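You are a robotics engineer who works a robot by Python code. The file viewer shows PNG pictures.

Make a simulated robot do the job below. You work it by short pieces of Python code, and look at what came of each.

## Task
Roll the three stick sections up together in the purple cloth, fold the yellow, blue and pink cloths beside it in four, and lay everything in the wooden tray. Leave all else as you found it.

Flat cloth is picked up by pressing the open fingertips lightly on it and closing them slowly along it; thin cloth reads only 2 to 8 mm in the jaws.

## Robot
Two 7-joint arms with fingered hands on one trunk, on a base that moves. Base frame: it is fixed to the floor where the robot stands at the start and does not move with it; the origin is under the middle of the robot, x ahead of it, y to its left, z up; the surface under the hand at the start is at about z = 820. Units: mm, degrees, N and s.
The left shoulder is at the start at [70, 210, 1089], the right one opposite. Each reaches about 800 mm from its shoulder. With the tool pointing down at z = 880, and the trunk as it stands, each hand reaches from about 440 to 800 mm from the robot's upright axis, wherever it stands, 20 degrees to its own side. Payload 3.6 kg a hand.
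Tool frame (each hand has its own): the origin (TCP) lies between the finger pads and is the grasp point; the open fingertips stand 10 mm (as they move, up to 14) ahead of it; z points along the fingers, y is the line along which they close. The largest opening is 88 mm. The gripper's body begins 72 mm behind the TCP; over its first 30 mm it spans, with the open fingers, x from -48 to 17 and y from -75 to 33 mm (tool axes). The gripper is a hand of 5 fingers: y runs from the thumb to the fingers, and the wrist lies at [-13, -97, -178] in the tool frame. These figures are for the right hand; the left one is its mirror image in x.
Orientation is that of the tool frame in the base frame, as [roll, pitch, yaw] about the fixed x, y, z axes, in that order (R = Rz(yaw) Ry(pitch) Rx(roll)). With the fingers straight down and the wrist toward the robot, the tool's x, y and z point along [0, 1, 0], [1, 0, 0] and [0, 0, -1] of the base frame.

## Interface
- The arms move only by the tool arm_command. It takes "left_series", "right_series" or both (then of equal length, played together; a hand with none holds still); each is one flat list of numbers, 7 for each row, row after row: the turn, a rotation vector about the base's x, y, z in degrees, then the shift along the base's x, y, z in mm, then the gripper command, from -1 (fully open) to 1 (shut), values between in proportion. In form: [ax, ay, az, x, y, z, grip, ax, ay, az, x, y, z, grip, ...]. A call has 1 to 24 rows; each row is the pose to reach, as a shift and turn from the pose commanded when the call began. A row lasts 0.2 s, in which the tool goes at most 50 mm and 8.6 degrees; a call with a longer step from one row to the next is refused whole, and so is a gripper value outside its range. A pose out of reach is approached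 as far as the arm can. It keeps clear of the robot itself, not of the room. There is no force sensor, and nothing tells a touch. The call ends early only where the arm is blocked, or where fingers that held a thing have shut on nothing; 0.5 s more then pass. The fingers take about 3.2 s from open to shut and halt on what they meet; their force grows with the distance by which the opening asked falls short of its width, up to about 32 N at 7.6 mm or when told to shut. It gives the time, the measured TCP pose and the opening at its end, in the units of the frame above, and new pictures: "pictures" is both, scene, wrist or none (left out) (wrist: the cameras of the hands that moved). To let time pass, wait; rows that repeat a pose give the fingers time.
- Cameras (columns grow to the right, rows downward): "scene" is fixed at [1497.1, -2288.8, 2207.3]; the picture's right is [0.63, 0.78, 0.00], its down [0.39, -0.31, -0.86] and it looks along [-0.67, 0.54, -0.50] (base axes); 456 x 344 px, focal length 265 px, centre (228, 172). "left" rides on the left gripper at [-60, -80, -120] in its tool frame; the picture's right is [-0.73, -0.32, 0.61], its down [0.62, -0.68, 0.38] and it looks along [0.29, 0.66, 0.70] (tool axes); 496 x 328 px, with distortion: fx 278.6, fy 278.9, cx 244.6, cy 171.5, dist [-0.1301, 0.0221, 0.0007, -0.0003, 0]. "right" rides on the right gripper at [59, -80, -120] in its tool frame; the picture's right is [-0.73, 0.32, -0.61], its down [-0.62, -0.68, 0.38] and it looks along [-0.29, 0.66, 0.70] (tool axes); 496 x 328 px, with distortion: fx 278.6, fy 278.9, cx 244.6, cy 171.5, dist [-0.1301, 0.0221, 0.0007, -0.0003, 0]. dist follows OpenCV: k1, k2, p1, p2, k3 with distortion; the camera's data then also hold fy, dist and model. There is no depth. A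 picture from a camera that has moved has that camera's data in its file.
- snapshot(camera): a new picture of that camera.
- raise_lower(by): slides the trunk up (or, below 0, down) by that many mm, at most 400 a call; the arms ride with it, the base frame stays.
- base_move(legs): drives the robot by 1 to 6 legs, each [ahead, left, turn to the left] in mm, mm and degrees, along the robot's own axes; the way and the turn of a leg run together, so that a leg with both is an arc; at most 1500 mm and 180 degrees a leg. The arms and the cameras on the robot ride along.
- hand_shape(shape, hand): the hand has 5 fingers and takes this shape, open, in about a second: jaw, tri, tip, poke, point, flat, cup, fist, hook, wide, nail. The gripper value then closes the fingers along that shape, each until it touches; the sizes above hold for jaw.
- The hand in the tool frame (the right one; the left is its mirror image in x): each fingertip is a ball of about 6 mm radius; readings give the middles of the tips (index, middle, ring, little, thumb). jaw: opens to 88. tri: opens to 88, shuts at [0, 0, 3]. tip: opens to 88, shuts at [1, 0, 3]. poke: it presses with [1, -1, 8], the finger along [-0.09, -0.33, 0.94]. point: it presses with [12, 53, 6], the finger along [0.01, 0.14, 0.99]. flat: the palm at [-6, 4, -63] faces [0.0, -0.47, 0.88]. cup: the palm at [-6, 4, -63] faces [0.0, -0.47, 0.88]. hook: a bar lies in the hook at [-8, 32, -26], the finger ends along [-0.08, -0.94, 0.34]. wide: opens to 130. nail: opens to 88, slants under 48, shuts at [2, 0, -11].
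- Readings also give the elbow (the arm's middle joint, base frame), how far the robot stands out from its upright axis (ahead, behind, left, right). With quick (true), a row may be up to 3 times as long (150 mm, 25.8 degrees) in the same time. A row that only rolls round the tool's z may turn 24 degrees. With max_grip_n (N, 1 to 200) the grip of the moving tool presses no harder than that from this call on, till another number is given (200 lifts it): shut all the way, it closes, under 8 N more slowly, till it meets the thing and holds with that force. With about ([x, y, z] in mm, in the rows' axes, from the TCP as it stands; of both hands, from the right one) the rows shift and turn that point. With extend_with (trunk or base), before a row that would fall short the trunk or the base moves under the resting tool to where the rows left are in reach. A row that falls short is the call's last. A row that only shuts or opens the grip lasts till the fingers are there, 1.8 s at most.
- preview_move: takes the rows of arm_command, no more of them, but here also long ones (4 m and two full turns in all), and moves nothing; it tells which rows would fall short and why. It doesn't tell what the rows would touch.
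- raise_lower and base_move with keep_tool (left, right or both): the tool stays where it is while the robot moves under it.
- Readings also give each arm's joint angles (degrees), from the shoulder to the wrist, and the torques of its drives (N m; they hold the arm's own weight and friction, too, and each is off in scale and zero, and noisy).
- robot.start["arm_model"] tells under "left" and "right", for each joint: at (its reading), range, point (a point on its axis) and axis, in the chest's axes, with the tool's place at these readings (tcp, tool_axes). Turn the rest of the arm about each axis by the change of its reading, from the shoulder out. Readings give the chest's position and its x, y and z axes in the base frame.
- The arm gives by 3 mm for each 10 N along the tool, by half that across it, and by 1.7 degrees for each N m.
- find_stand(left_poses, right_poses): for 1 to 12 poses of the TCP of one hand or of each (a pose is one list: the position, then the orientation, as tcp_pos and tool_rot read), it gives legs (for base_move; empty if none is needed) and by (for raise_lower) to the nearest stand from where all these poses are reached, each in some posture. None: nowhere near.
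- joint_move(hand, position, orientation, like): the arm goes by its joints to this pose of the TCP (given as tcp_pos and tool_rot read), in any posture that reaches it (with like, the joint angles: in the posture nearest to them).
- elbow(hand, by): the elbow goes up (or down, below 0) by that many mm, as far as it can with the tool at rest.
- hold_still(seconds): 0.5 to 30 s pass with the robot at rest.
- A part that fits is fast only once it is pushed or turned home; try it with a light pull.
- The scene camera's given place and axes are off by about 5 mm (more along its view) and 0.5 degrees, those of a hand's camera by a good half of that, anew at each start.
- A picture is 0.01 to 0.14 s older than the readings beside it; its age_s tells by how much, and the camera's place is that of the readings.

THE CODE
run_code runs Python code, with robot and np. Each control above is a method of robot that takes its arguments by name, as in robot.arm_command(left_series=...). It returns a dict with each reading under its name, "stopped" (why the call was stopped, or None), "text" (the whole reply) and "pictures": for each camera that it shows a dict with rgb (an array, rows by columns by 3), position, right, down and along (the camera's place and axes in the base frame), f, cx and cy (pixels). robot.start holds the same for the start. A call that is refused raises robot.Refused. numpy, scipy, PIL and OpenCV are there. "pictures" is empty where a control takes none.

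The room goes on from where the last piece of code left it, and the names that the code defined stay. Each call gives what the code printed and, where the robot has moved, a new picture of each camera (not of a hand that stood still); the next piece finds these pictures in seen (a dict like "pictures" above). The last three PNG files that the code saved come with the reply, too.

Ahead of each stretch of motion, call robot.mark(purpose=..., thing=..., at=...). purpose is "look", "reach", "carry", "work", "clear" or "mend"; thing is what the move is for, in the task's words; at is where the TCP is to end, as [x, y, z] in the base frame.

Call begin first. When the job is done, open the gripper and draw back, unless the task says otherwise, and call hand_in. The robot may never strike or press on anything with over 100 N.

Request:
begin()

```text
The code runs in /workdir/runs/start0.
time_s: 0.0
left_tcp_pos: [426.9, 375.9, 1025.5]
left_tool_rot: [-180.0, 0.2, 89.8]
left_gripper_width: 87.8
left_shape: jaw
left_fingertips: [[-4.7, 48.5, 2.0], [8.6, 50.2, 3.0], [22.7, 49.6, 0.0], [36.6, 48.1, -16.1], [0.1, -50.1, 0.9]]
left_joint angles: [-17.2, 87.3, 42.6, 123.8, 82.3, -81.0, 32.3]
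left_joint torques: [5.28, 9.98, 5.06, -0.48, -0.35, 0.39, -0.03]
left_elbow: [92.0, 518.0, 1088.0]
right_tcp_pos: [579.6, -33.7, 1016.2]
right_tool_rot: [-179.9, 0.1, 90.0]
right_gripper_width: 87.8
right_shape: jaw
right_fingertips: [[4.8, 49.2, 2.1], [-9.8, 50.6, 3.4], [-22.7, 50.3, -0.1], [-35.9, 47.8, -16.5], [-0.4, -49.8, 0.9]]
right_joint angles: [120.4, 21.3, -111.1, 93.0, -98.0, 67.0, -105.5]
right_joint torques: [13.25, 0.52, 5.61, -2.54, -0.56, 0.01, -0.09]
right_elbow: [330.0, -297.0, 1230.0]
trunk travel left (down, up): [-625.0, 315.0]
robot x, y, heading: [0.2, 3.5, 0.1]
stands out: [640.0, 270.0, 580.0, 370.0]
chest position: [2.6, 1.4, 1089.2]
chest axes: [[1.0, 0.0, -0.0024], [0.0, 1.0, -0.0013], [0.0024, 0.0013, 1.0]]
at 0 s; pictures: scene, right, left
```

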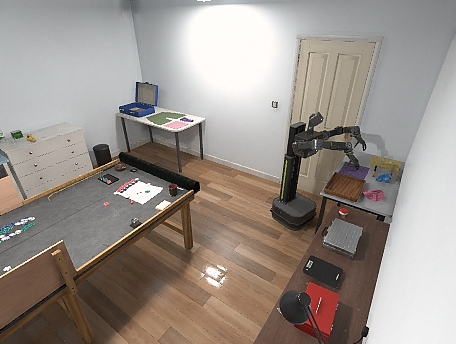

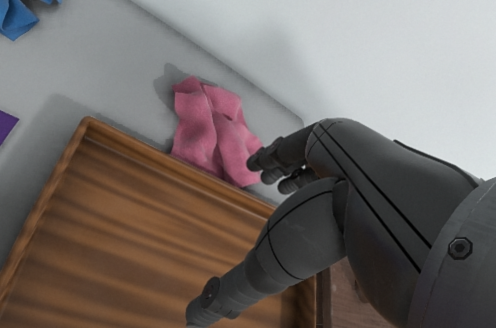

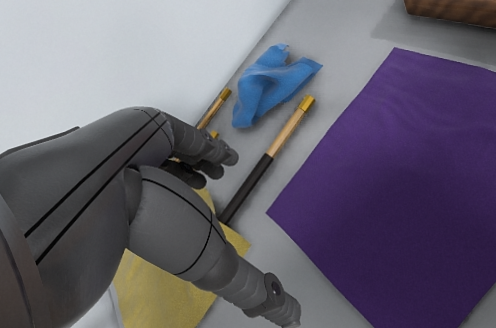

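```python
from PIL import Image
import cv2, json
print(robot.start.keys())
for k,v in robot.start['pictures'].items():
    print(k,{a:(b if a!='rgb' else b.shape) for a,b in v.items()})
print(robot.start['arm_model'])
P=robot.start['pictures']
im=Image.fromarray(P['scene']['rgb']).crop((280,110,420,250)).resize((1120,1120),Image.BICUBIC); im.save('s.png')
Image.fromarray(P['left']['rgb']).resize((1488,984),Image.BICUBIC).save('l.png')
Image.fromarray(P['right']['rgb']).resize((1488,984),Image.BICUBIC).save('r.png')
```

```text
dict_keys(['stopped', 'text', 'time_s', 'left_tcp_pos', 'left_tool_rot', 'left_gripper_width', 'left_shape', 'left_fingertips', 'left_joint angles', 'left_joint torques', 'left_elbow', 'right_tcp_pos', 'right_tool_rot', 'right_gripper_width', 'right_shape', 'right_fingertips', 'right_joint angles', 'right_joint torques', 'right_elbow', 'trunk travel left (down, up)', 'robot x, y, heading', 'stands out', 'chest position', 'chest axes', 'pictures', 'arm_model'])
scene {'position': array([ 1497.1, -2288.8,  2207.3]), 'right': array([0.6261, 0.7798, 0.    ]), 'down': array([ 0.3914, -0.3143, -0.8649]), 'along': array([-0.6744,  0.5415, -0.502 ]), 'f': 265.1, 'cx': 228.0, 'cy': 172.0, 'age_s': 0.1, 'rgb': (344, 456, 3)}
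right {'position': array([ 500. ,   27.1, 1136.1]), 'right': array([ 0.3252, -0.7249,  0.6072]), 'down': array([-0.6819, -0.6247, -0.3806]), 'along': array([ 0.6552, -0.2903, -0.6975]), 'f': 278.6, 'cx': 244.6, 'cy': 171.5, 'fy': 278.9, 'dist': array([-0.1301,  0.0221,  0.0007, -0.0003,  0.    ]), 'model': 'radial', 'age_s': 0.036, 'rgb': (328, 496, 3)}
left {'position': array([ 347.4,  316.8, 1146.7]), 'right': array([-0.3259, -0.7276, -0.6036]), 'down': array([-0.68  ,  0.6241, -0.3849]), 'along': array([ 0.6567,  0.285 , -0.6982]), 'f': 278.6, 'cx': 244.6, 'cy': 171.5, 'fy': 278.9, 'dist': array([-0.1301,  0.0221,  0.0007, -0.0003,  0.    ]), 'model': 'radial', 'age_s': 0.052, 'rgb': (328, 496, 3)}
{'left': {'at': [-17.22, 87.35, 42.59, 123.8, 82.34, -80.98, 32.27], 'range': [[-66.0, 170.0], [-23.0, 147.0], [-147.0, 147.0], [2.0, 144.0], [-164.0, 164.0], [-81.0, 81.0], [-172.0, 172.0]], 'point': [[67.4, 141.0, 0.5], [67.4, 208.9, 0.6], [66.1, 300.8, -3.4], [89.5, 516.2, -0.1], [174.3, 491.5, 41.4], [324.3, 386.5, 116.9], [357.6, 386.3, 73.1]], 'axis': [[0.0, -1.0, -0.0013], [0.9559, 0.0004, -0.2937], [0.0136, -0.999, 0.0429], [0.4309, -0.0329, -0.9018], [-0.7574, 0.5301, -0.3812], [-0.4288, -0.8441, -0.322], [-0.6051, 0.0037, 0.7961]], 'slides': [False, False, False, False, False, False, False], 'tcp': [421.9, 373.3, -60.5], 'tool_axes': [[0.0043, 1.0, -0.0013], [1.0, -0.0043, 0.0041], [0.0041, -0.0014, -1.0]]}, 'right': {'at': [120.39, 21.34, -111.14, 93.03, -98.01, 66.98, -105.49], 'range': [[-66.0, 170.0], [-23.0, 147.0], [-147.0, 147.0], [2.0, 144.0], [-164.0, 164.0], [-81.0, 81.0], [-172.0, 172.0]], 'point': [[67.4, -143.8, 0.1], [67.4, -211.7, 0.0], [141.2, -245.2, 43.5], [327.3, -298.2, 141.1], [391.7, -224.8, 139.5], [477.3, -49.1, 107.5], [510.5, -49.1, 63.6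]], 'axis': [[0.0, -1.0, -0.0013], [0.508, 0.0011, -0.8614], [0.8023, -0.3645, 0.4727], [-0.3608, 0.3347, 0.8705], [0.4324, 0.887, -0.1619], [-0.768, 0.2683, -0.5816], [0.6039, 0.001, -0.7971]], 'slides': [False, False, False, False, False, False, False], 'tcp': [574.7, -36.3, -70.1], 'tool_axes': [[0.0003, 1.0, 0.0015], [1.0, -0.0003, 0.0026], [0.0026, 0.0015, -1.0]]}}
at 0 s; pictures: s.png, l.png, r.png
```

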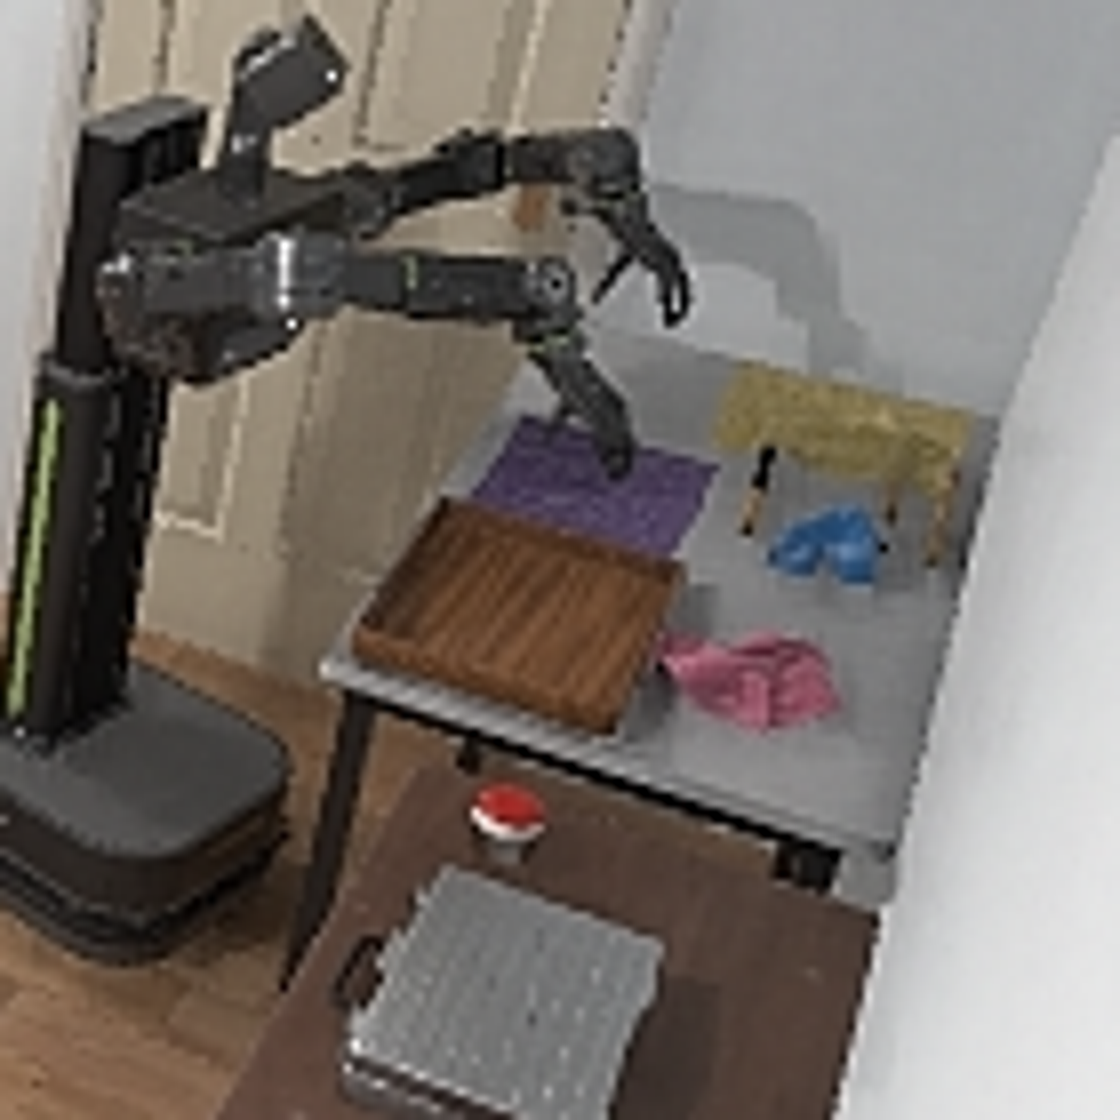

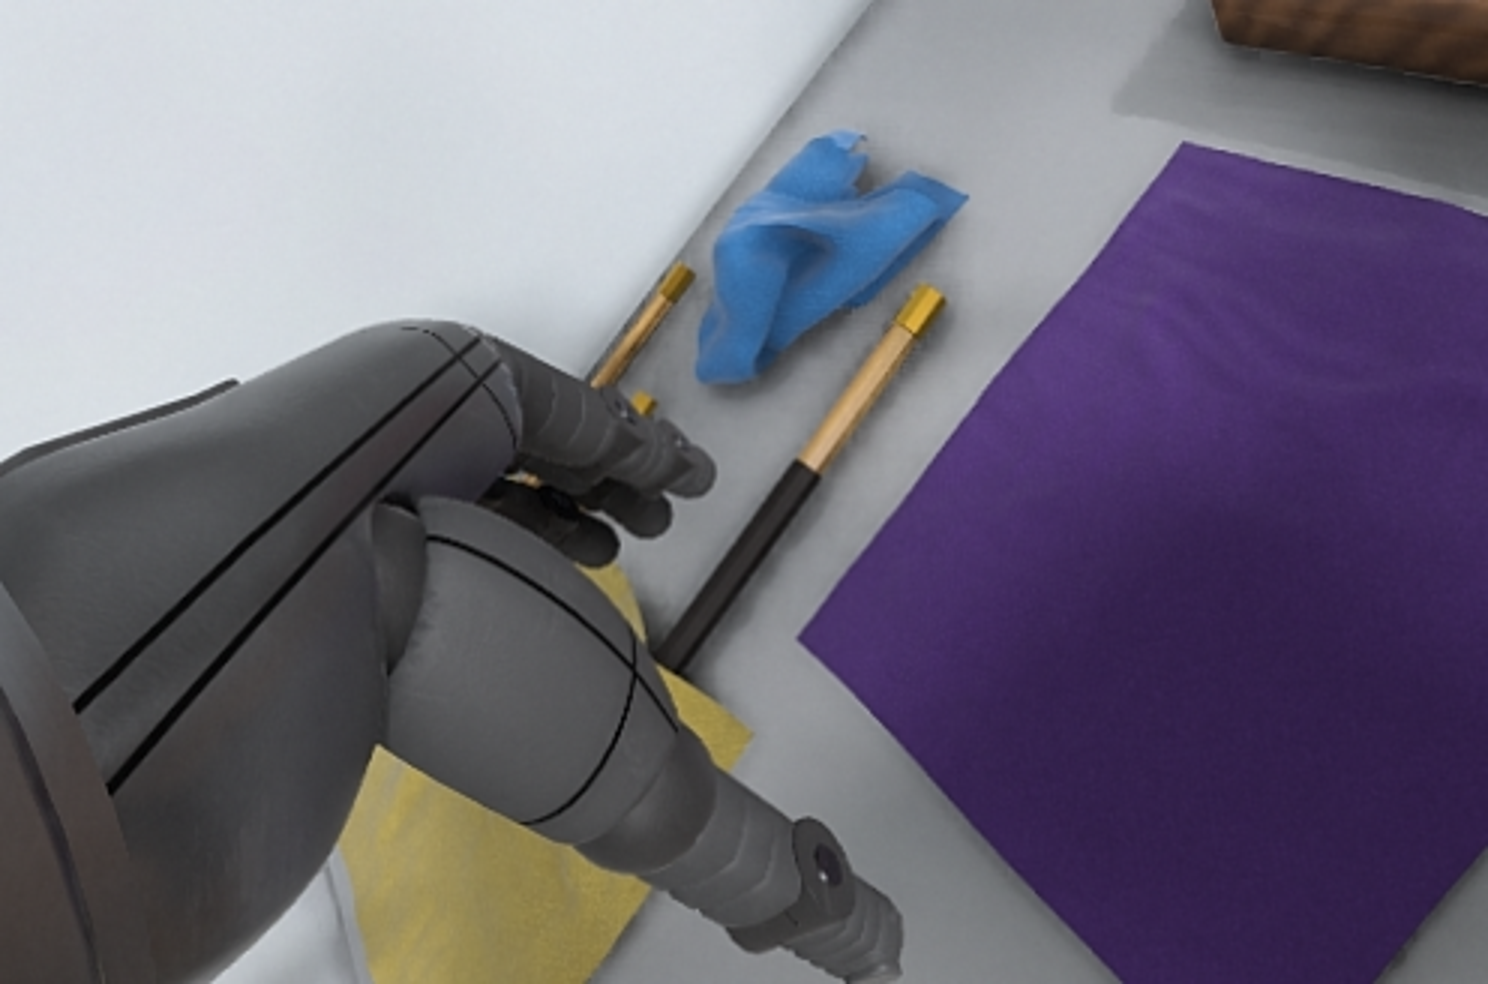

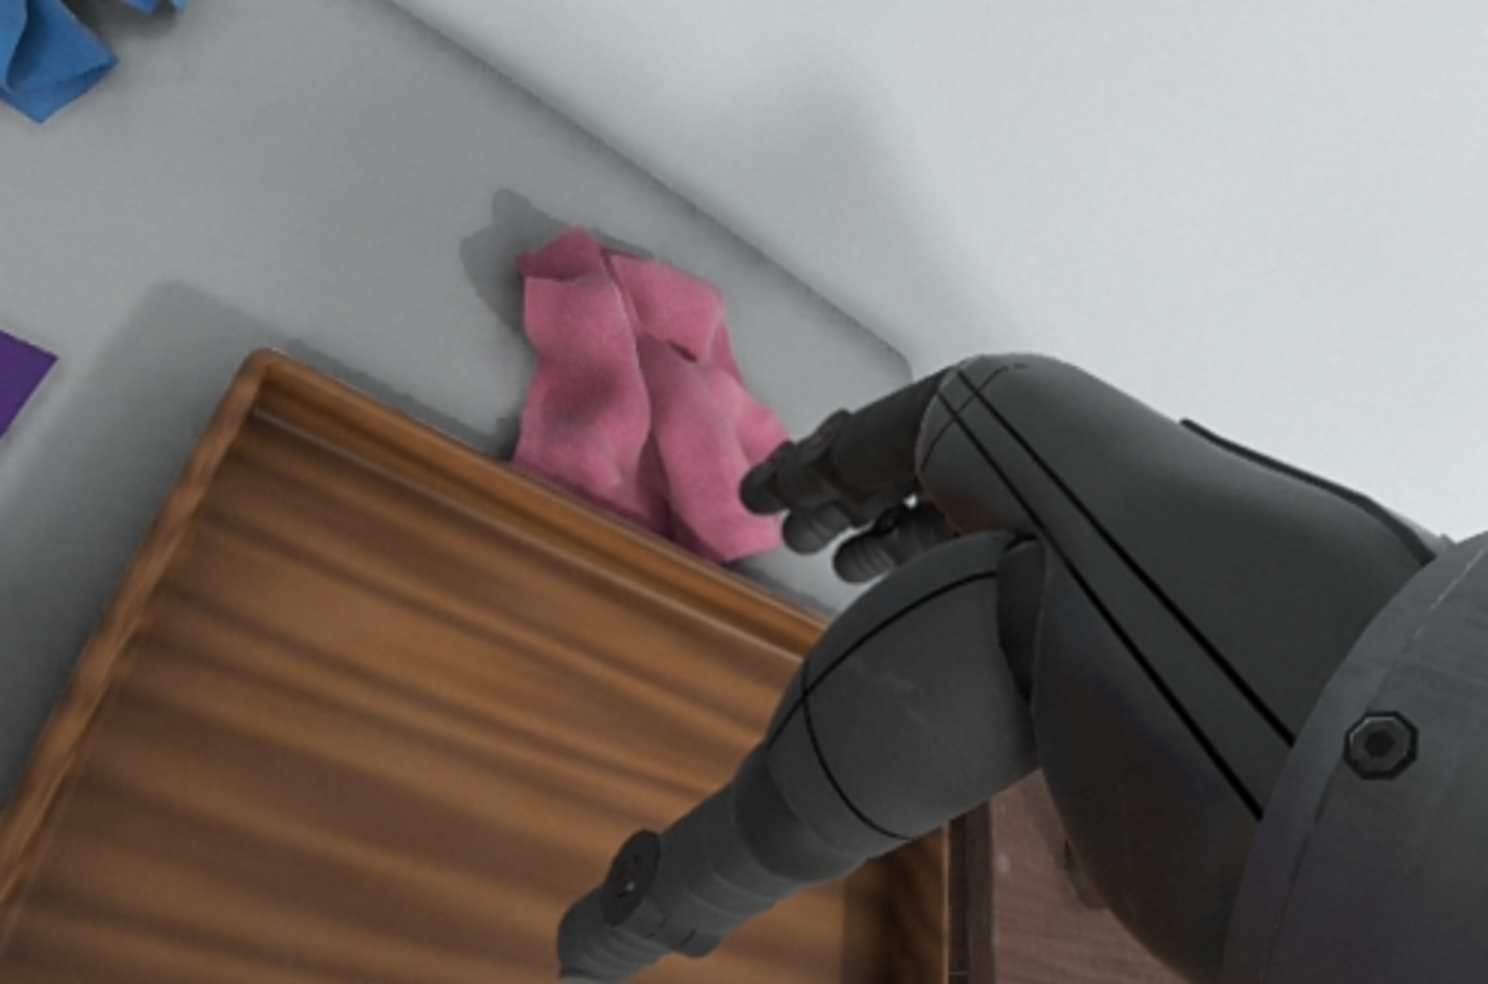

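```python
from scipy.spatial.transform import Rotation as Rot
from PIL import ImageDraw
def proj(p,X):
    X=np.asarray(X,float); d=X-np.asarray(p['position'])
    x=d@p['right']; y=d@p['down']; z=d@p['along']
    zz=np.where(z>1e-6,z,1e-6)
    x=x/zz;y=y/zz
    if 'dist' in p:
        k1,k2,p1,p2,k3=p['dist']; r2=x*x+y*y
        s=1+k1*r2+k2*r2*r2+k3*r2**3
        xd=x*s+2*p1*x*y+p2*(r2+2*x*x); yd=y*s+p1*(r2+2*y*y)+2*p2*x*y
        bad=(r2>2.5)|(z<=1e-6)
        u=p['f']*xd+p['cx']; v=p.get('fy',p['f'])*yd+p['cy']
        u=np.where(bad,-999,u); v=np.where(bad,-999,v)
    else:
        u=p['f']*x+p['cx']; v=p['f']*y+p['cy']
    return np.stack([u,v],-1)
def ray(p,u,v):
    if 'dist' in p:
        K=np.array([[p['f'],0,p['cx']],[0,p['fy'],p['cy']],[0,0,1]])
        x,y=cv2.undistortPointsIter(np.array([[[u,v]]],float),K,np.array(p['dist']),None,None,(cv2.TERM_CRITERIA_COUNT|cv2.TERM_CRITERIA_EPS,50,1e-9))[0,0]
    else: x,y=(u-p['cx'])/p['f'],(v-p['cy'])/p['f']
    d=x*p['right']+y*p['down']+p['along']; return d/np.linalg.norm(d)
def onz(p,u,v,z=820):
    d=ray(p,u,v); o=np.asarray(p['position']); return o+d*(z-o[2])/d[2]
def tri(*obs):
    A=np.zeros((3,3));b=np.zeros(3)
    for p,u,v in obs:
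        d=ray(p,u,v);M=np.eye(3)-np.outer(d,d);A+=M;b+=M@p['position']
    X=np.linalg.solve(A,b)
    return X,[float(np.linalg.norm(np.cross(X-p['position'],ray(p,u,v)))) for p,u,v in obs]
def ortho(p,xr=(250,1050),yr=(-400,800),z=820,s=1.0,grid=50,name=None):
    # picture: up = +x, left=+y
    xs=np.arange(xr[1],xr[0],-1/s); ys=np.arange(yr[1],yr[0],-1/s)
    Y,X=np.meshgrid(ys,xs)
    uv=proj(p,np.stack([X,Y,np.full_like(X,z)],-1)).astype(np.float32)
    o=cv2.remap(np.ascontiguousarray(p['rgb']),uv[...,0],uv[...,1],cv2.INTER_CUBIC)
    im=Image.fromarray(o)
    if grid:
        d=ImageDraw.Draw(im,'RGBA')
        for x in range(int(np.ceil(xr[0]/grid))*grid,int(xr[1])+1,grid):
            r=(xr[1]-x)*s; d.line([(0,r),(im.width,r)],fill=(255,255,255,90 if x%100==0 else 40)); d.text((2,r-11),str(x),fill=(255,255,0,255))
        for y in range(int(np.ceil(yr[0]/grid))*grid,int(yr[1])+1,grid):
            c=(yr[1]-y)*s; d.line([(c,0),(c,im.height)],fill=(255,255,255,90 if y%100==0 else 40)); d.text((c+2,2),str(y),fill=(255,255,0,255))
    if name: im.save(name)
    return im
ortho(P['scene'],name='os.png');ortho(P['left'],name='ol.png');ortho(P['right'],name='or.png')
```

```text
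at 0 s; pictures: os.png, ol.png, or.png
```

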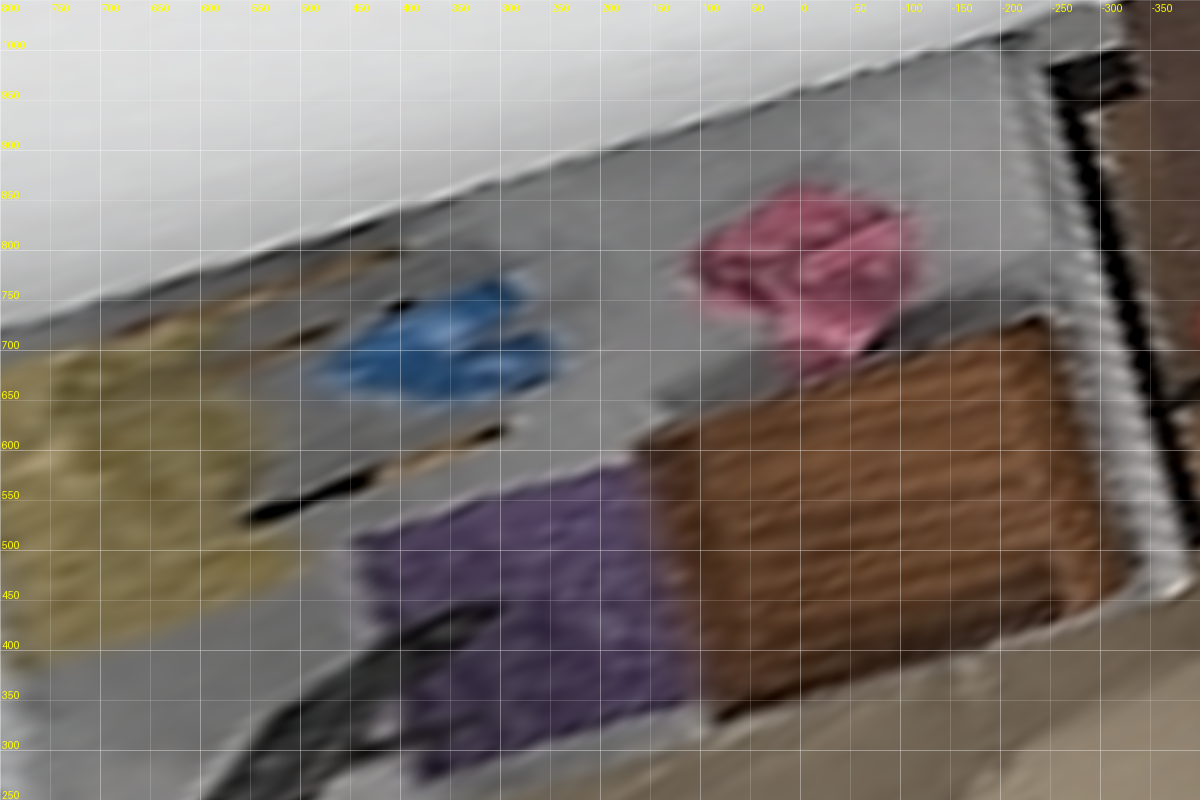

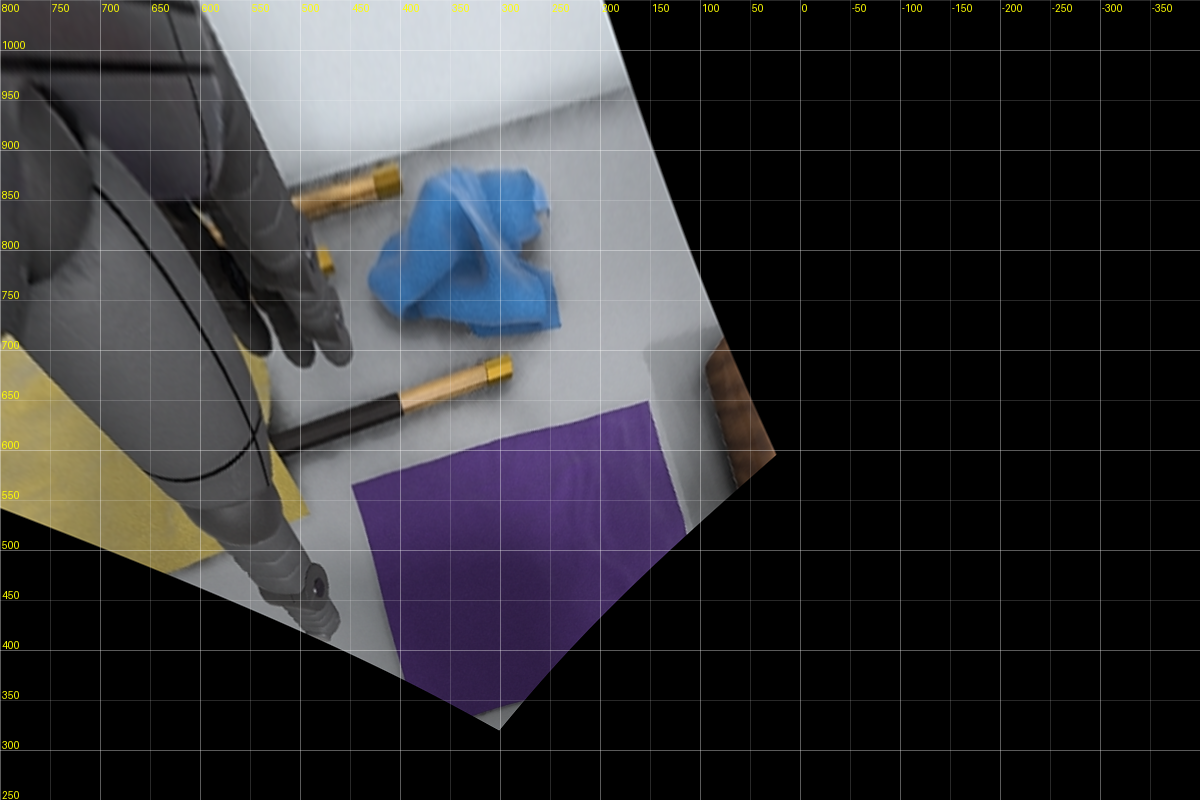

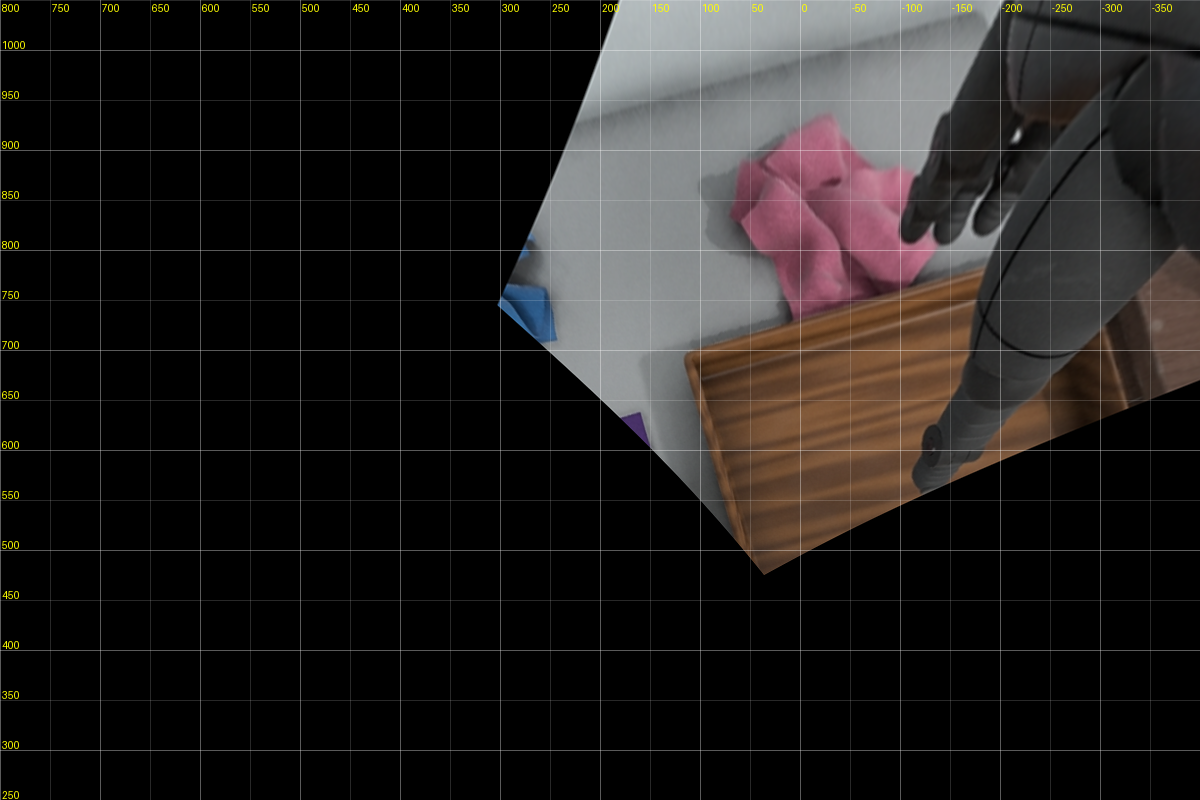

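```python
def px3(u,v): return ((u+0.5)/3-0.5,(v+0.5)/3-0.5)
L,R_,S=P['left'],P['right'],P['scene']
print(tri((L,*px3(1184,141)),(R_,*px3(58,357))))
print(tri((L,*px3(969,197)),(R_,*px3(41,123))))
for z in (820,825,830): print(z,onz(L,*px3(1184,141),z),onz(R_,*px3(58,357),z))
print(robot.start['text'])
```

```text
(array([636.15508304, 157.14530309, 830.70303302]), [2.5229348822708686, 2.5229348822708078])
(array([709.620947  , 240.78248651, 827.53997143]), [3.3210262489645896, 3.3210262489644813])
820 [649.1437107  152.12339088 820.        ] [638.35410158 160.10017064 820.        ]
825 [644.52565575 154.64369405 825.        ] [636.16564695 157.99640331 825.        ]
830 [639.90760079 157.16399722 830.        ] [633.97719232 155.89263598 830.        ]
time_s: 0.0
left_tcp_pos: [426.9, 375.9, 1025.5]
left_tool_rot: [-180.0, 0.2, 89.8]
left_gripper_width: 87.8
left_shape: jaw
left_fingertips: [[-4.7, 48.5, 2.0], [8.6, 50.2, 3.0], [22.7, 49.6, 0.0], [36.6, 48.1, -16.1], [0.1, -50.1, 0.9]]
left_joint angles: [-17.2, 87.3, 42.6, 123.8, 82.3, -81.0, 32.3]
left_joint torques: [5.28, 9.98, 5.06, -0.48, -0.35, 0.39, -0.03]
left_elbow: [92.0, 518.0, 1088.0]
right_tcp_pos: [579.6, -33.7, 1016.2]
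right_tool_rot: [-179.9, 0.1, 90.0]
right_gripper_width: 87.8
right_shape: jaw
right_fingertips: [[4.8, 49.2, 2.1], [-9.8, 50.6, 3.4], [-22.7, 50.3, -0.1], [-35.9, 47.8, -16.5], [-0.4, -49.8, 0.9]]
right_joint angles: [120.4, 21.3, -111.1, 93.0, -98.0, 67.0, -105.5]
right_joint torques: [13.25, 0.52, 5.61, -2.54, -0.56, 0.01, -0.09]
right_elbow: [330.0, -297.0, 1230.0]
trunk travel left (down, up): [-625.0, 315.0]
robot x, y, heading: [0.2, 3.5, 0.1]
stands out: [640.0, 270.0, 580.0, 370.0]
chest position: [2.6, 1.4, 1089.2]
chest axes: [[1.0, 0.0, -0.0024], [0.0, 1.0, -0.0013], [0.0024, 0.0013, 1.0]]
at 0 s; pictures: none, as the robot has not moved
```

```python
acc=[robot.snapshot(camera='scene') for i in range(8)]
print(acc[0].keys())
sc=np.mean([a['pictures']['scene']['rgb'].astype(float) for a in acc],0).astype(np.uint8)
S=dict(acc[0]['pictures']['scene']); S['rgb']=sc
Image.fromarray(sc).crop((180,20,456,300)).resize((276*4,280*4),Image.LANCZOS).save('s.png')
ortho(S,xr=(-1200,1400),yr=(-1400,1400),z=0,s=0.4,grid=200,name='of.png')
print(acc[-1]['time_s'] if 'time_s' in acc[-1] else acc[-1]['text'])
```

```text
dict_keys(['stopped', 'text', 'taken', 'pictures'])
taken
at 0 s; pictures: s.png, of.png
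```

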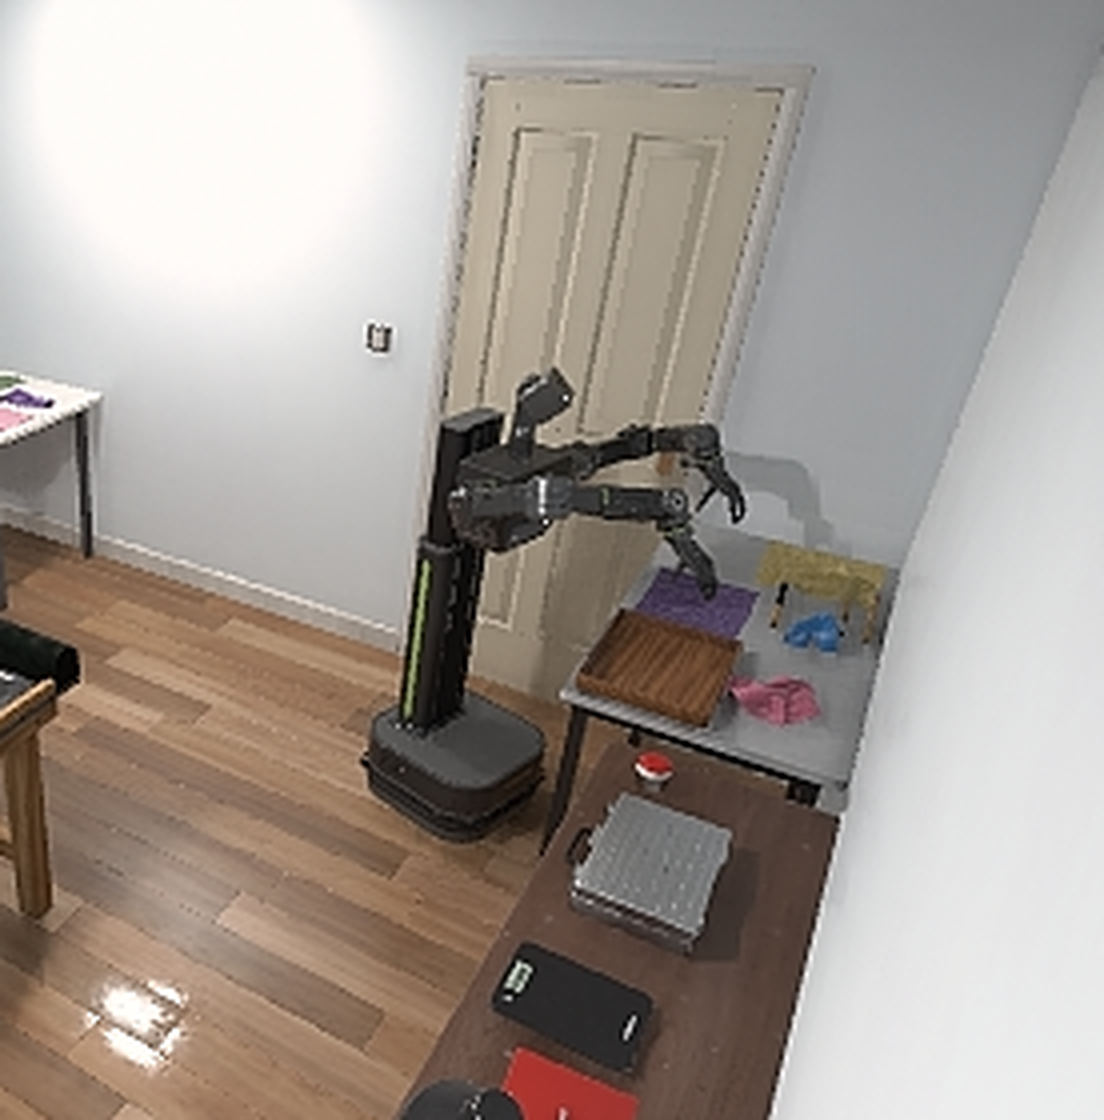

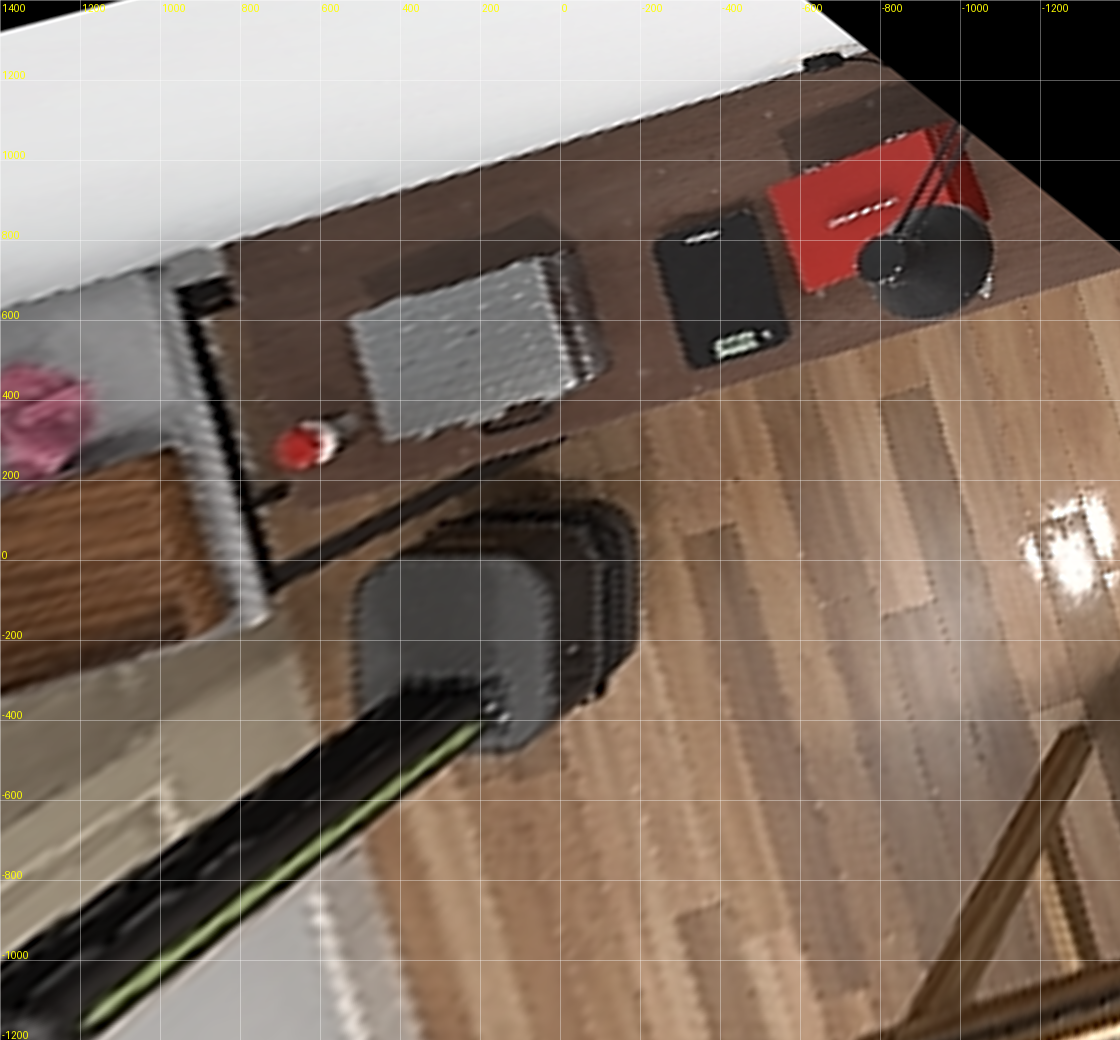

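```python
from scipy.optimize import least_squares
AM=robot.start['arm_model']
def rodr(a,t):
    a=a/np.linalg.norm(a);K=np.array([[0,-a[2],a[1]],[a[2],0,-a[0]],[-a[1],a[0],0]]);return np.eye(3)+np.sin(t)*K+(1-np.cos(t))*K@K
_A={h:(np.array(AM[h]['at']),np.array(AM[h]['point']),np.array(AM[h]['axis']),np.array(AM[h]['tcp']),np.array(AM[h]['tool_axes']).T,np.array(AM[h]['range'])) for h in AM}
def fk(h,q,full=False):
    at,pt,ax,tcp,TA,rg=_A[h]
    Rm=np.eye(3);t=np.zeros(3);pts=[];axs=[]
    for i in range(7):
        pts.append(Rm@pt[i]+t);axs.append(Rm@ax[i])
        Ri=rodr(ax[i],np.radians(q[i]-at[i])); ti=pt[i]-Ri@pt[i]
        t=Rm@ti+t;Rm=Rm@Ri
    if full: return Rm@tcp+t,Rm@TA,np.array(pts),np.array(axs)
    return Rm@tcp+t,Rm@TA
def ik(h,p,Rd,q0,it=60,cen=0.15):
    rg=_A[h][5];q=np.array(q0,float);mid=rg.mean(1);hw=(rg[:,1]-rg[:,0])/2
    for k in range(it):
        pp,RR,pts,axs=fk(h,q,True)
        e=np.r_[(p-pp)/200,Rot.from_matrix(Rd@RR.T).as_rotvec()]
        J=np.vstack([np.cross(axs,pp-pts).T/200,axs.T])
        Jp=J.T@np.linalg.inv(J@J.T+0.002*np.eye(6))
        n=(q-mid)/hw
        dq=Jp@e
        if k<it-10: dq=dq+(np.eye(7)-np.linalg.pinv(J)@J)@(-cen*n**5)
        m=np.abs(dq).max()
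        if m>0.3:dq*=0.3/m
        q=np.clip(q+np.degrees(dq),rg[:,0],rg[:,1])
    pp,RR,pts,axs=fk(h,q,True)
    return q,np.linalg.norm(p-pp),np.degrees(np.linalg.norm(Rot.from_matrix(Rd@RR.T).as_rotvec())),pts[3]
RD=np.array([[0,1,0],[1,0,0],[0,0,-1.]])
np.set_printoptions(precision=1,suppress=True,linewidth=160)
for dz in (0,100,200,300):
  print('trunk',dz)
  for x in (250,350,450,550,650,700,750):
    out=[]
    for h,y in (('left',150),('right',-150)):
        q,ep,er,el=ik(h,np.array([x,y,835-1089-dz]),RD,AM[h]['at'])
        out.append(f"{h[0]} e={ep:.0f},{er:.0f} q={q.round()} el={el.round()}")
    print(x,*out)
print(robot.preview_move(left_series=[0,0,0,100,-50,50,-1])['text'])
```

```text
trunk 0
250 l e=138,3 q=[ -3.  58. -44. 144.   1. -81.  68.] el=[  79.  459. -179.] r e=174,19 q=[ 113.   49. -147.  144. -159.   81.  -53.] el=[ 272. -433.   62.]
350 l e=56,8 q=[-58. 141.  34. 144.  33. -70. 126.] el=[292. 388. 111.] r e=50,7 q=[ 103.   52. -126.  144. -146.   81.  -70.] el=[ 275. -438.   29.]
450 l e=0,0 q=[-60. 142.  38. 131.  42. -56. 112.] el=[298. 382. 109.] r e=0,0 q=[  97.   51. -114.  131. -138.   71.  -86.] el=[ 282. -432.   13.]
550 l e=0,0 q=[-65. 147.  42. 109.  54. -45.  96.] el=[319. 359.  94.] r e=0,0 q=[  94.   44. -109.  109. -131.   62. -100.] el=[ 309. -403.    8.]
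650 l e=93,10 q=[-66. 147.  46.  83.  71. -37.  75.] el=[321. 358.  92.] r e=0,0 q=[  92.   32. -107.   81. -120.   53. -117.] el=[ 342. -351.   -0.]
700 l e=156,16 q=[-66. 147.  46.  70.  82. -34.  62.] el=[321. 358.  92.] r e=0,0 q=[  89.   24. -105.   62. -112.   49. -129.] el=[ 359. -310.  -10.]
750 l e=226,22 q=[-66. 147.  46.  57.  95. -32.  50.] el=[321. 358.  92.] r e=0,0 q=[  85.   10.  -99.   30. -101.   47. -152.] el=[ 373. -235.  -32.]
trunk 100
250 l e=59,9 q=[-38.  24. -24. 144. -17. -77.  33.] el=[ -88.  322. -240.] r e=52,10 q=[  90.   23. -147.  144. -164.   81.  -31.] el=[ 356. -318.  -22.]
350 l e=83,11 q=[-66. 147.  26. 141.  14. -72. 142.] el=[319. 365.  85.] r e=11,3 q=[  75.   51. -121.  140. -164.   80.  -73.] el=[ 270. -434.  -68.]
450 l e=69,8 q=[-66. 147.  30. 124.  24. -54. 130.] el=[320. 364.  86.] r e=0,0 q=[  75.   49. -109.  122. -156.   69.  -86.] el=[ 280. -424.  -68.]
550 l e=107,12 q=[-66. 147.  34. 103.  36. -40. 116.] el=[320. 362.  88.] r e=0,0 q=[  78.   41. -106.  101. -145.   57.  -97.] el=[ 311. -391.  -61.]
650 l e=187,19 q=[-66. 147.  37.  82.  53. -29.  97.] el=[320. 361.  89.] r e=0,0 q=[  80.   28. -107.   72. -129.   45. -113.] el=[ 345. -332.  -59.]
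700 l e=240,23 q=[-66. 147.  37.  71.  66. -24.  84.] el=[320. 361.  89.] r e=0,0 q=[  78.   19. -106.   50. -116.   39. -129.] el=[ 359. -283.  -68.]
750 l e=299,28 q=[-66. 147.  37.  60.  81. -21.  69.] el=[320. 361.  89.] r e=21,1 q=[  72.   -3.  -99.    2.  -89.   36. -170.] el=[ 356. -165.  -97.]
trunk 200
250 l e=0,0 q=[-30.  37. -37. 133. -23. -65.  57.] el=[ -38.  380. -233.] r e=50,18 q=[  75.   21. -147.  135. -164.   81.  -31.] el=[ 342. -308. -100.]
350 l e=221,27 q=[-66. 147.  21. 134.   2. -78. 151.] el=[318. 367.  83.] r e=40,13 q=[  76.   35. -141.  124. -164.   73.  -52.] el=[ 316. -374.  -83.]
450 l e=204,23 q=[-66. 147.  25. 117.  10. -57. 144.] el=[319. 366.  85.] r e=12,4 q=[  62.   43. -111.  108. -164.   61.  -81.] el=[ 278. -400. -123.]
550 l e=232,24 q=[-66. 147.  28.  99.  18. -41. 136.] el=[319. 364.  86.] r e=0,0 q=[  64.   35. -104.   86. -156.   49.  -94.] el=[ 305. -364. -124.]
650 l e=297,28 q=[-66. 147.  31.  80.  29. -27. 124.] el=[320. 363.  86.] r e=0,0 q=[  68.   20. -108.   53. -134.   34. -112.] el=[ 341. -289. -119.]
700 l e=340,31 q=[-66. 147.  32.  71.  37. -22. 116.] el=[320. 363.  87.] r e=3,0 q=[  63.    1.  -98.   11. -104.   26. -156.] el=[ 340. -187. -141.]
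750 l e=390,35 q=[-66. 147.  32.  61.  48. -16. 106.] el=[320. 363.  87.] r e=68,2 q=[  62.    1. -115.    8.  -80.   23. -162.] el=[ 334. -191. -153.]
trunk 300
250 l e=0,0 q=[-25.  32. -40. 110. -30. -50.  66.] el=[ -28.  357. -253.] r e=30,19 q=[  62.   16. -147.  112. -164.   81.  -26.] el=[ 321. -278. -161.]
350 l e=0,0 q=[ -9.  30. -41. 102. -16. -51.  58.] el=[  47.  344. -275.] r e=15,16 q=[  69.   20. -147.  103. -164.   65.  -34.] el=[ 333. -299. -129.]
450 l e=341,36 q=[-66. 147.  21. 112.  -1. -63. 155.] el=[318. 367.  83.] r e=28,11 q=[  61.   29. -127.   87. -164.   50.  -61.] el=[ 303. -342. -150.]
550 l e=361,35 q=[-66. 147.  24.  96.   4. -46. 151.] el=[319. 366.  84.] r e=0,0 q=[  53.   24. -105.   63. -164.   36.  -90.] el=[ 296. -313. -180.]
650 l e=414,38 q=[-66. 147.  27.  80.   9. -32. 146.] el=[319. 365.  85.] r e=18,1 q=[  53.   -1. -125.    7.  -88.   14. -146.] el=[ 303. -182. -196.]
700 l e=450,40 q=[-66. 147.  28.  71.  12. -26. 143.] el=[319. 364.  86.] r e=51,4 q=[  60.    1. -146.   17.  -92.   10. -120.] el=[ 322. -200. -174.]
750 l e=492,43 q=[-66. 147.  29.  64.  15. -21. 140.] el=[320. 364.  86.] r e=88,8 q=[  61.    1. -147.   16.  -92.    8. -116.] el=[ 326. -200. -167.]
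every row is in reach
left fingertips at the last pose, as now bent (base frame): [[575.0, 320.0, 1074.0], [576.0, 334.0, 1073.0], [576.0, 348.0, 1076.0], [574.0, 361.0, 1092.0], [476.0, 325.0, 1075.0]]
at 0 s; pictures: scene
```

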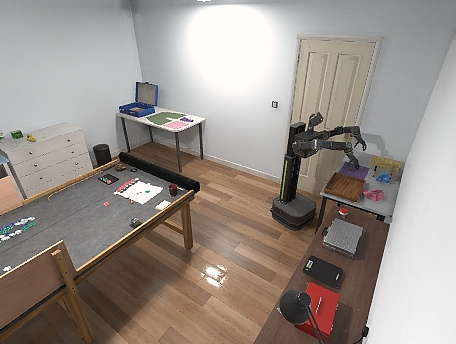

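```python
ZT=825
a=onz(L,*px3(1184,141),ZT); b=onz(L,*px3(798,637),ZT); print(a,b,np.linalg.norm(a-b),np.degrees(np.arctan2(a[0]-b[0],b[1]-a[1])))
w1=onz(R_,*px3(400,8),ZT); w2=onz(R_,*px3(890,345),ZT); print(w1,w2,np.degrees(np.arctan2(w2[0]-w1[0],w1[1]-w2[1])))
w1=onz(L,*px3(870,5),ZT); w2=onz(L,*px3(600,355),ZT); print(w1,w2,np.degrees(np.arctan2(w1[0]-w2[0],w2[1]-w1[1])))
def s8(u,v): return ((u+0.5)/8-0.5+280,(v+0.5)/8-0.5+110)
pts3=[b, onz(L,*px3(754,737),ZT), onz(L,*px3(932,292),ZT+10), onz(L,*px3(685,268),ZT+8), onz(R_,*px3(905,355),ZT)]
pts2=[s8(722,463), s8(712,440), s8(745,533), s8(930,565), s8(885,845)]
for X,uv in zip(pts3,pts2): print(X,proj(S,X)-np.array(uv))
def rotcam(p,rv):
    q=dict(p);M=Rot.from_rotvec(rv).as_matrix()
    for k in('right','down','along'):q[k]=M@p[k]
    return q
def resid(rv): return np.r_[np.concatenate([proj(rotcam(S,rv),X)-np.array(uv) for X,uv in zip(pts3[:4],pts2[:4])]),rv*30]
sol=least_squares(resid,np.zeros(3));print(np.degrees(sol.x),sol.fun)
SRV=sol.x
S2=rotcam(S,SRV)
TH=15.0
def T2B(p):
    p=np.asarray(p,float);c,s=np.cos(np.radians(TH)),np.sin(np.radians(TH));return p@np.array([[c,s,0],[-s,c,0],[0,0,1]])
def B2T(p):
    p=np.asarray(p,float);c,s=np.cos(np.radians(TH)),np.sin(np.radians(TH));return p@np.array([[c,-s,0],[s,c,0],[0,0,1]])
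def camT(p):
    q=dict(p)
    for k in('position','right','down','along'):q[k]=B2T(p[k])
    return q
ortho(camT(S2),xr=(300,1100),yr=(-550,750),z=ZT,name='os.png')
def s4(u,v): return ((u+0.5)/4-0.5+180,(v+0.5)/4-0.5+20)
ST=camT(S2)
for uv in [(200,583),(390,645),(490,680),(550,702)]: print('floor',onz(ST,*s4(*uv),0))
d=ray(ST,*s4(667,462))
for v in (650,600): print('handle',ST['position']+d*(v-ST['position'][1])/d[1])
```

```text
[644.5 154.6 825. ] [561.7 445.8 825. ] 302.67025071183326 15.886149593004538
[920.8 215.9 825. ] [1027.6 -156.2  825. ] 16.017036880245353
[952.4 175.7 825. ] [862.4 489.8 825. ] 15.993735161620014
[561.7 445.8 825. ] [4.3 1.7]
[532.  488.4 825. ] [4.7 2.3]
[669.6 291.7 835. ] [5.1 1. ]
[852.6 398.3 833. ] [6.1 1.2]
[1033.  -171.5  825. ] [ 5.3 -0.3]
[ 0.3 -1.2 -0.4] [-0.5  0.1 -0.1  0.7  0.1 -0.6  0.5 -0.2  0.2 -0.6 -0.2]
floor [-1388.5   614.9     0. ]
floor [-521.7  666.5    0. ]
floor [-117.7  675.4    0. ]
floor [109.  674.4   0. ]
handle [288.  650.  978.6]
handle [296.7 600.  997.6]
at 0 s; pictures: os.png
```

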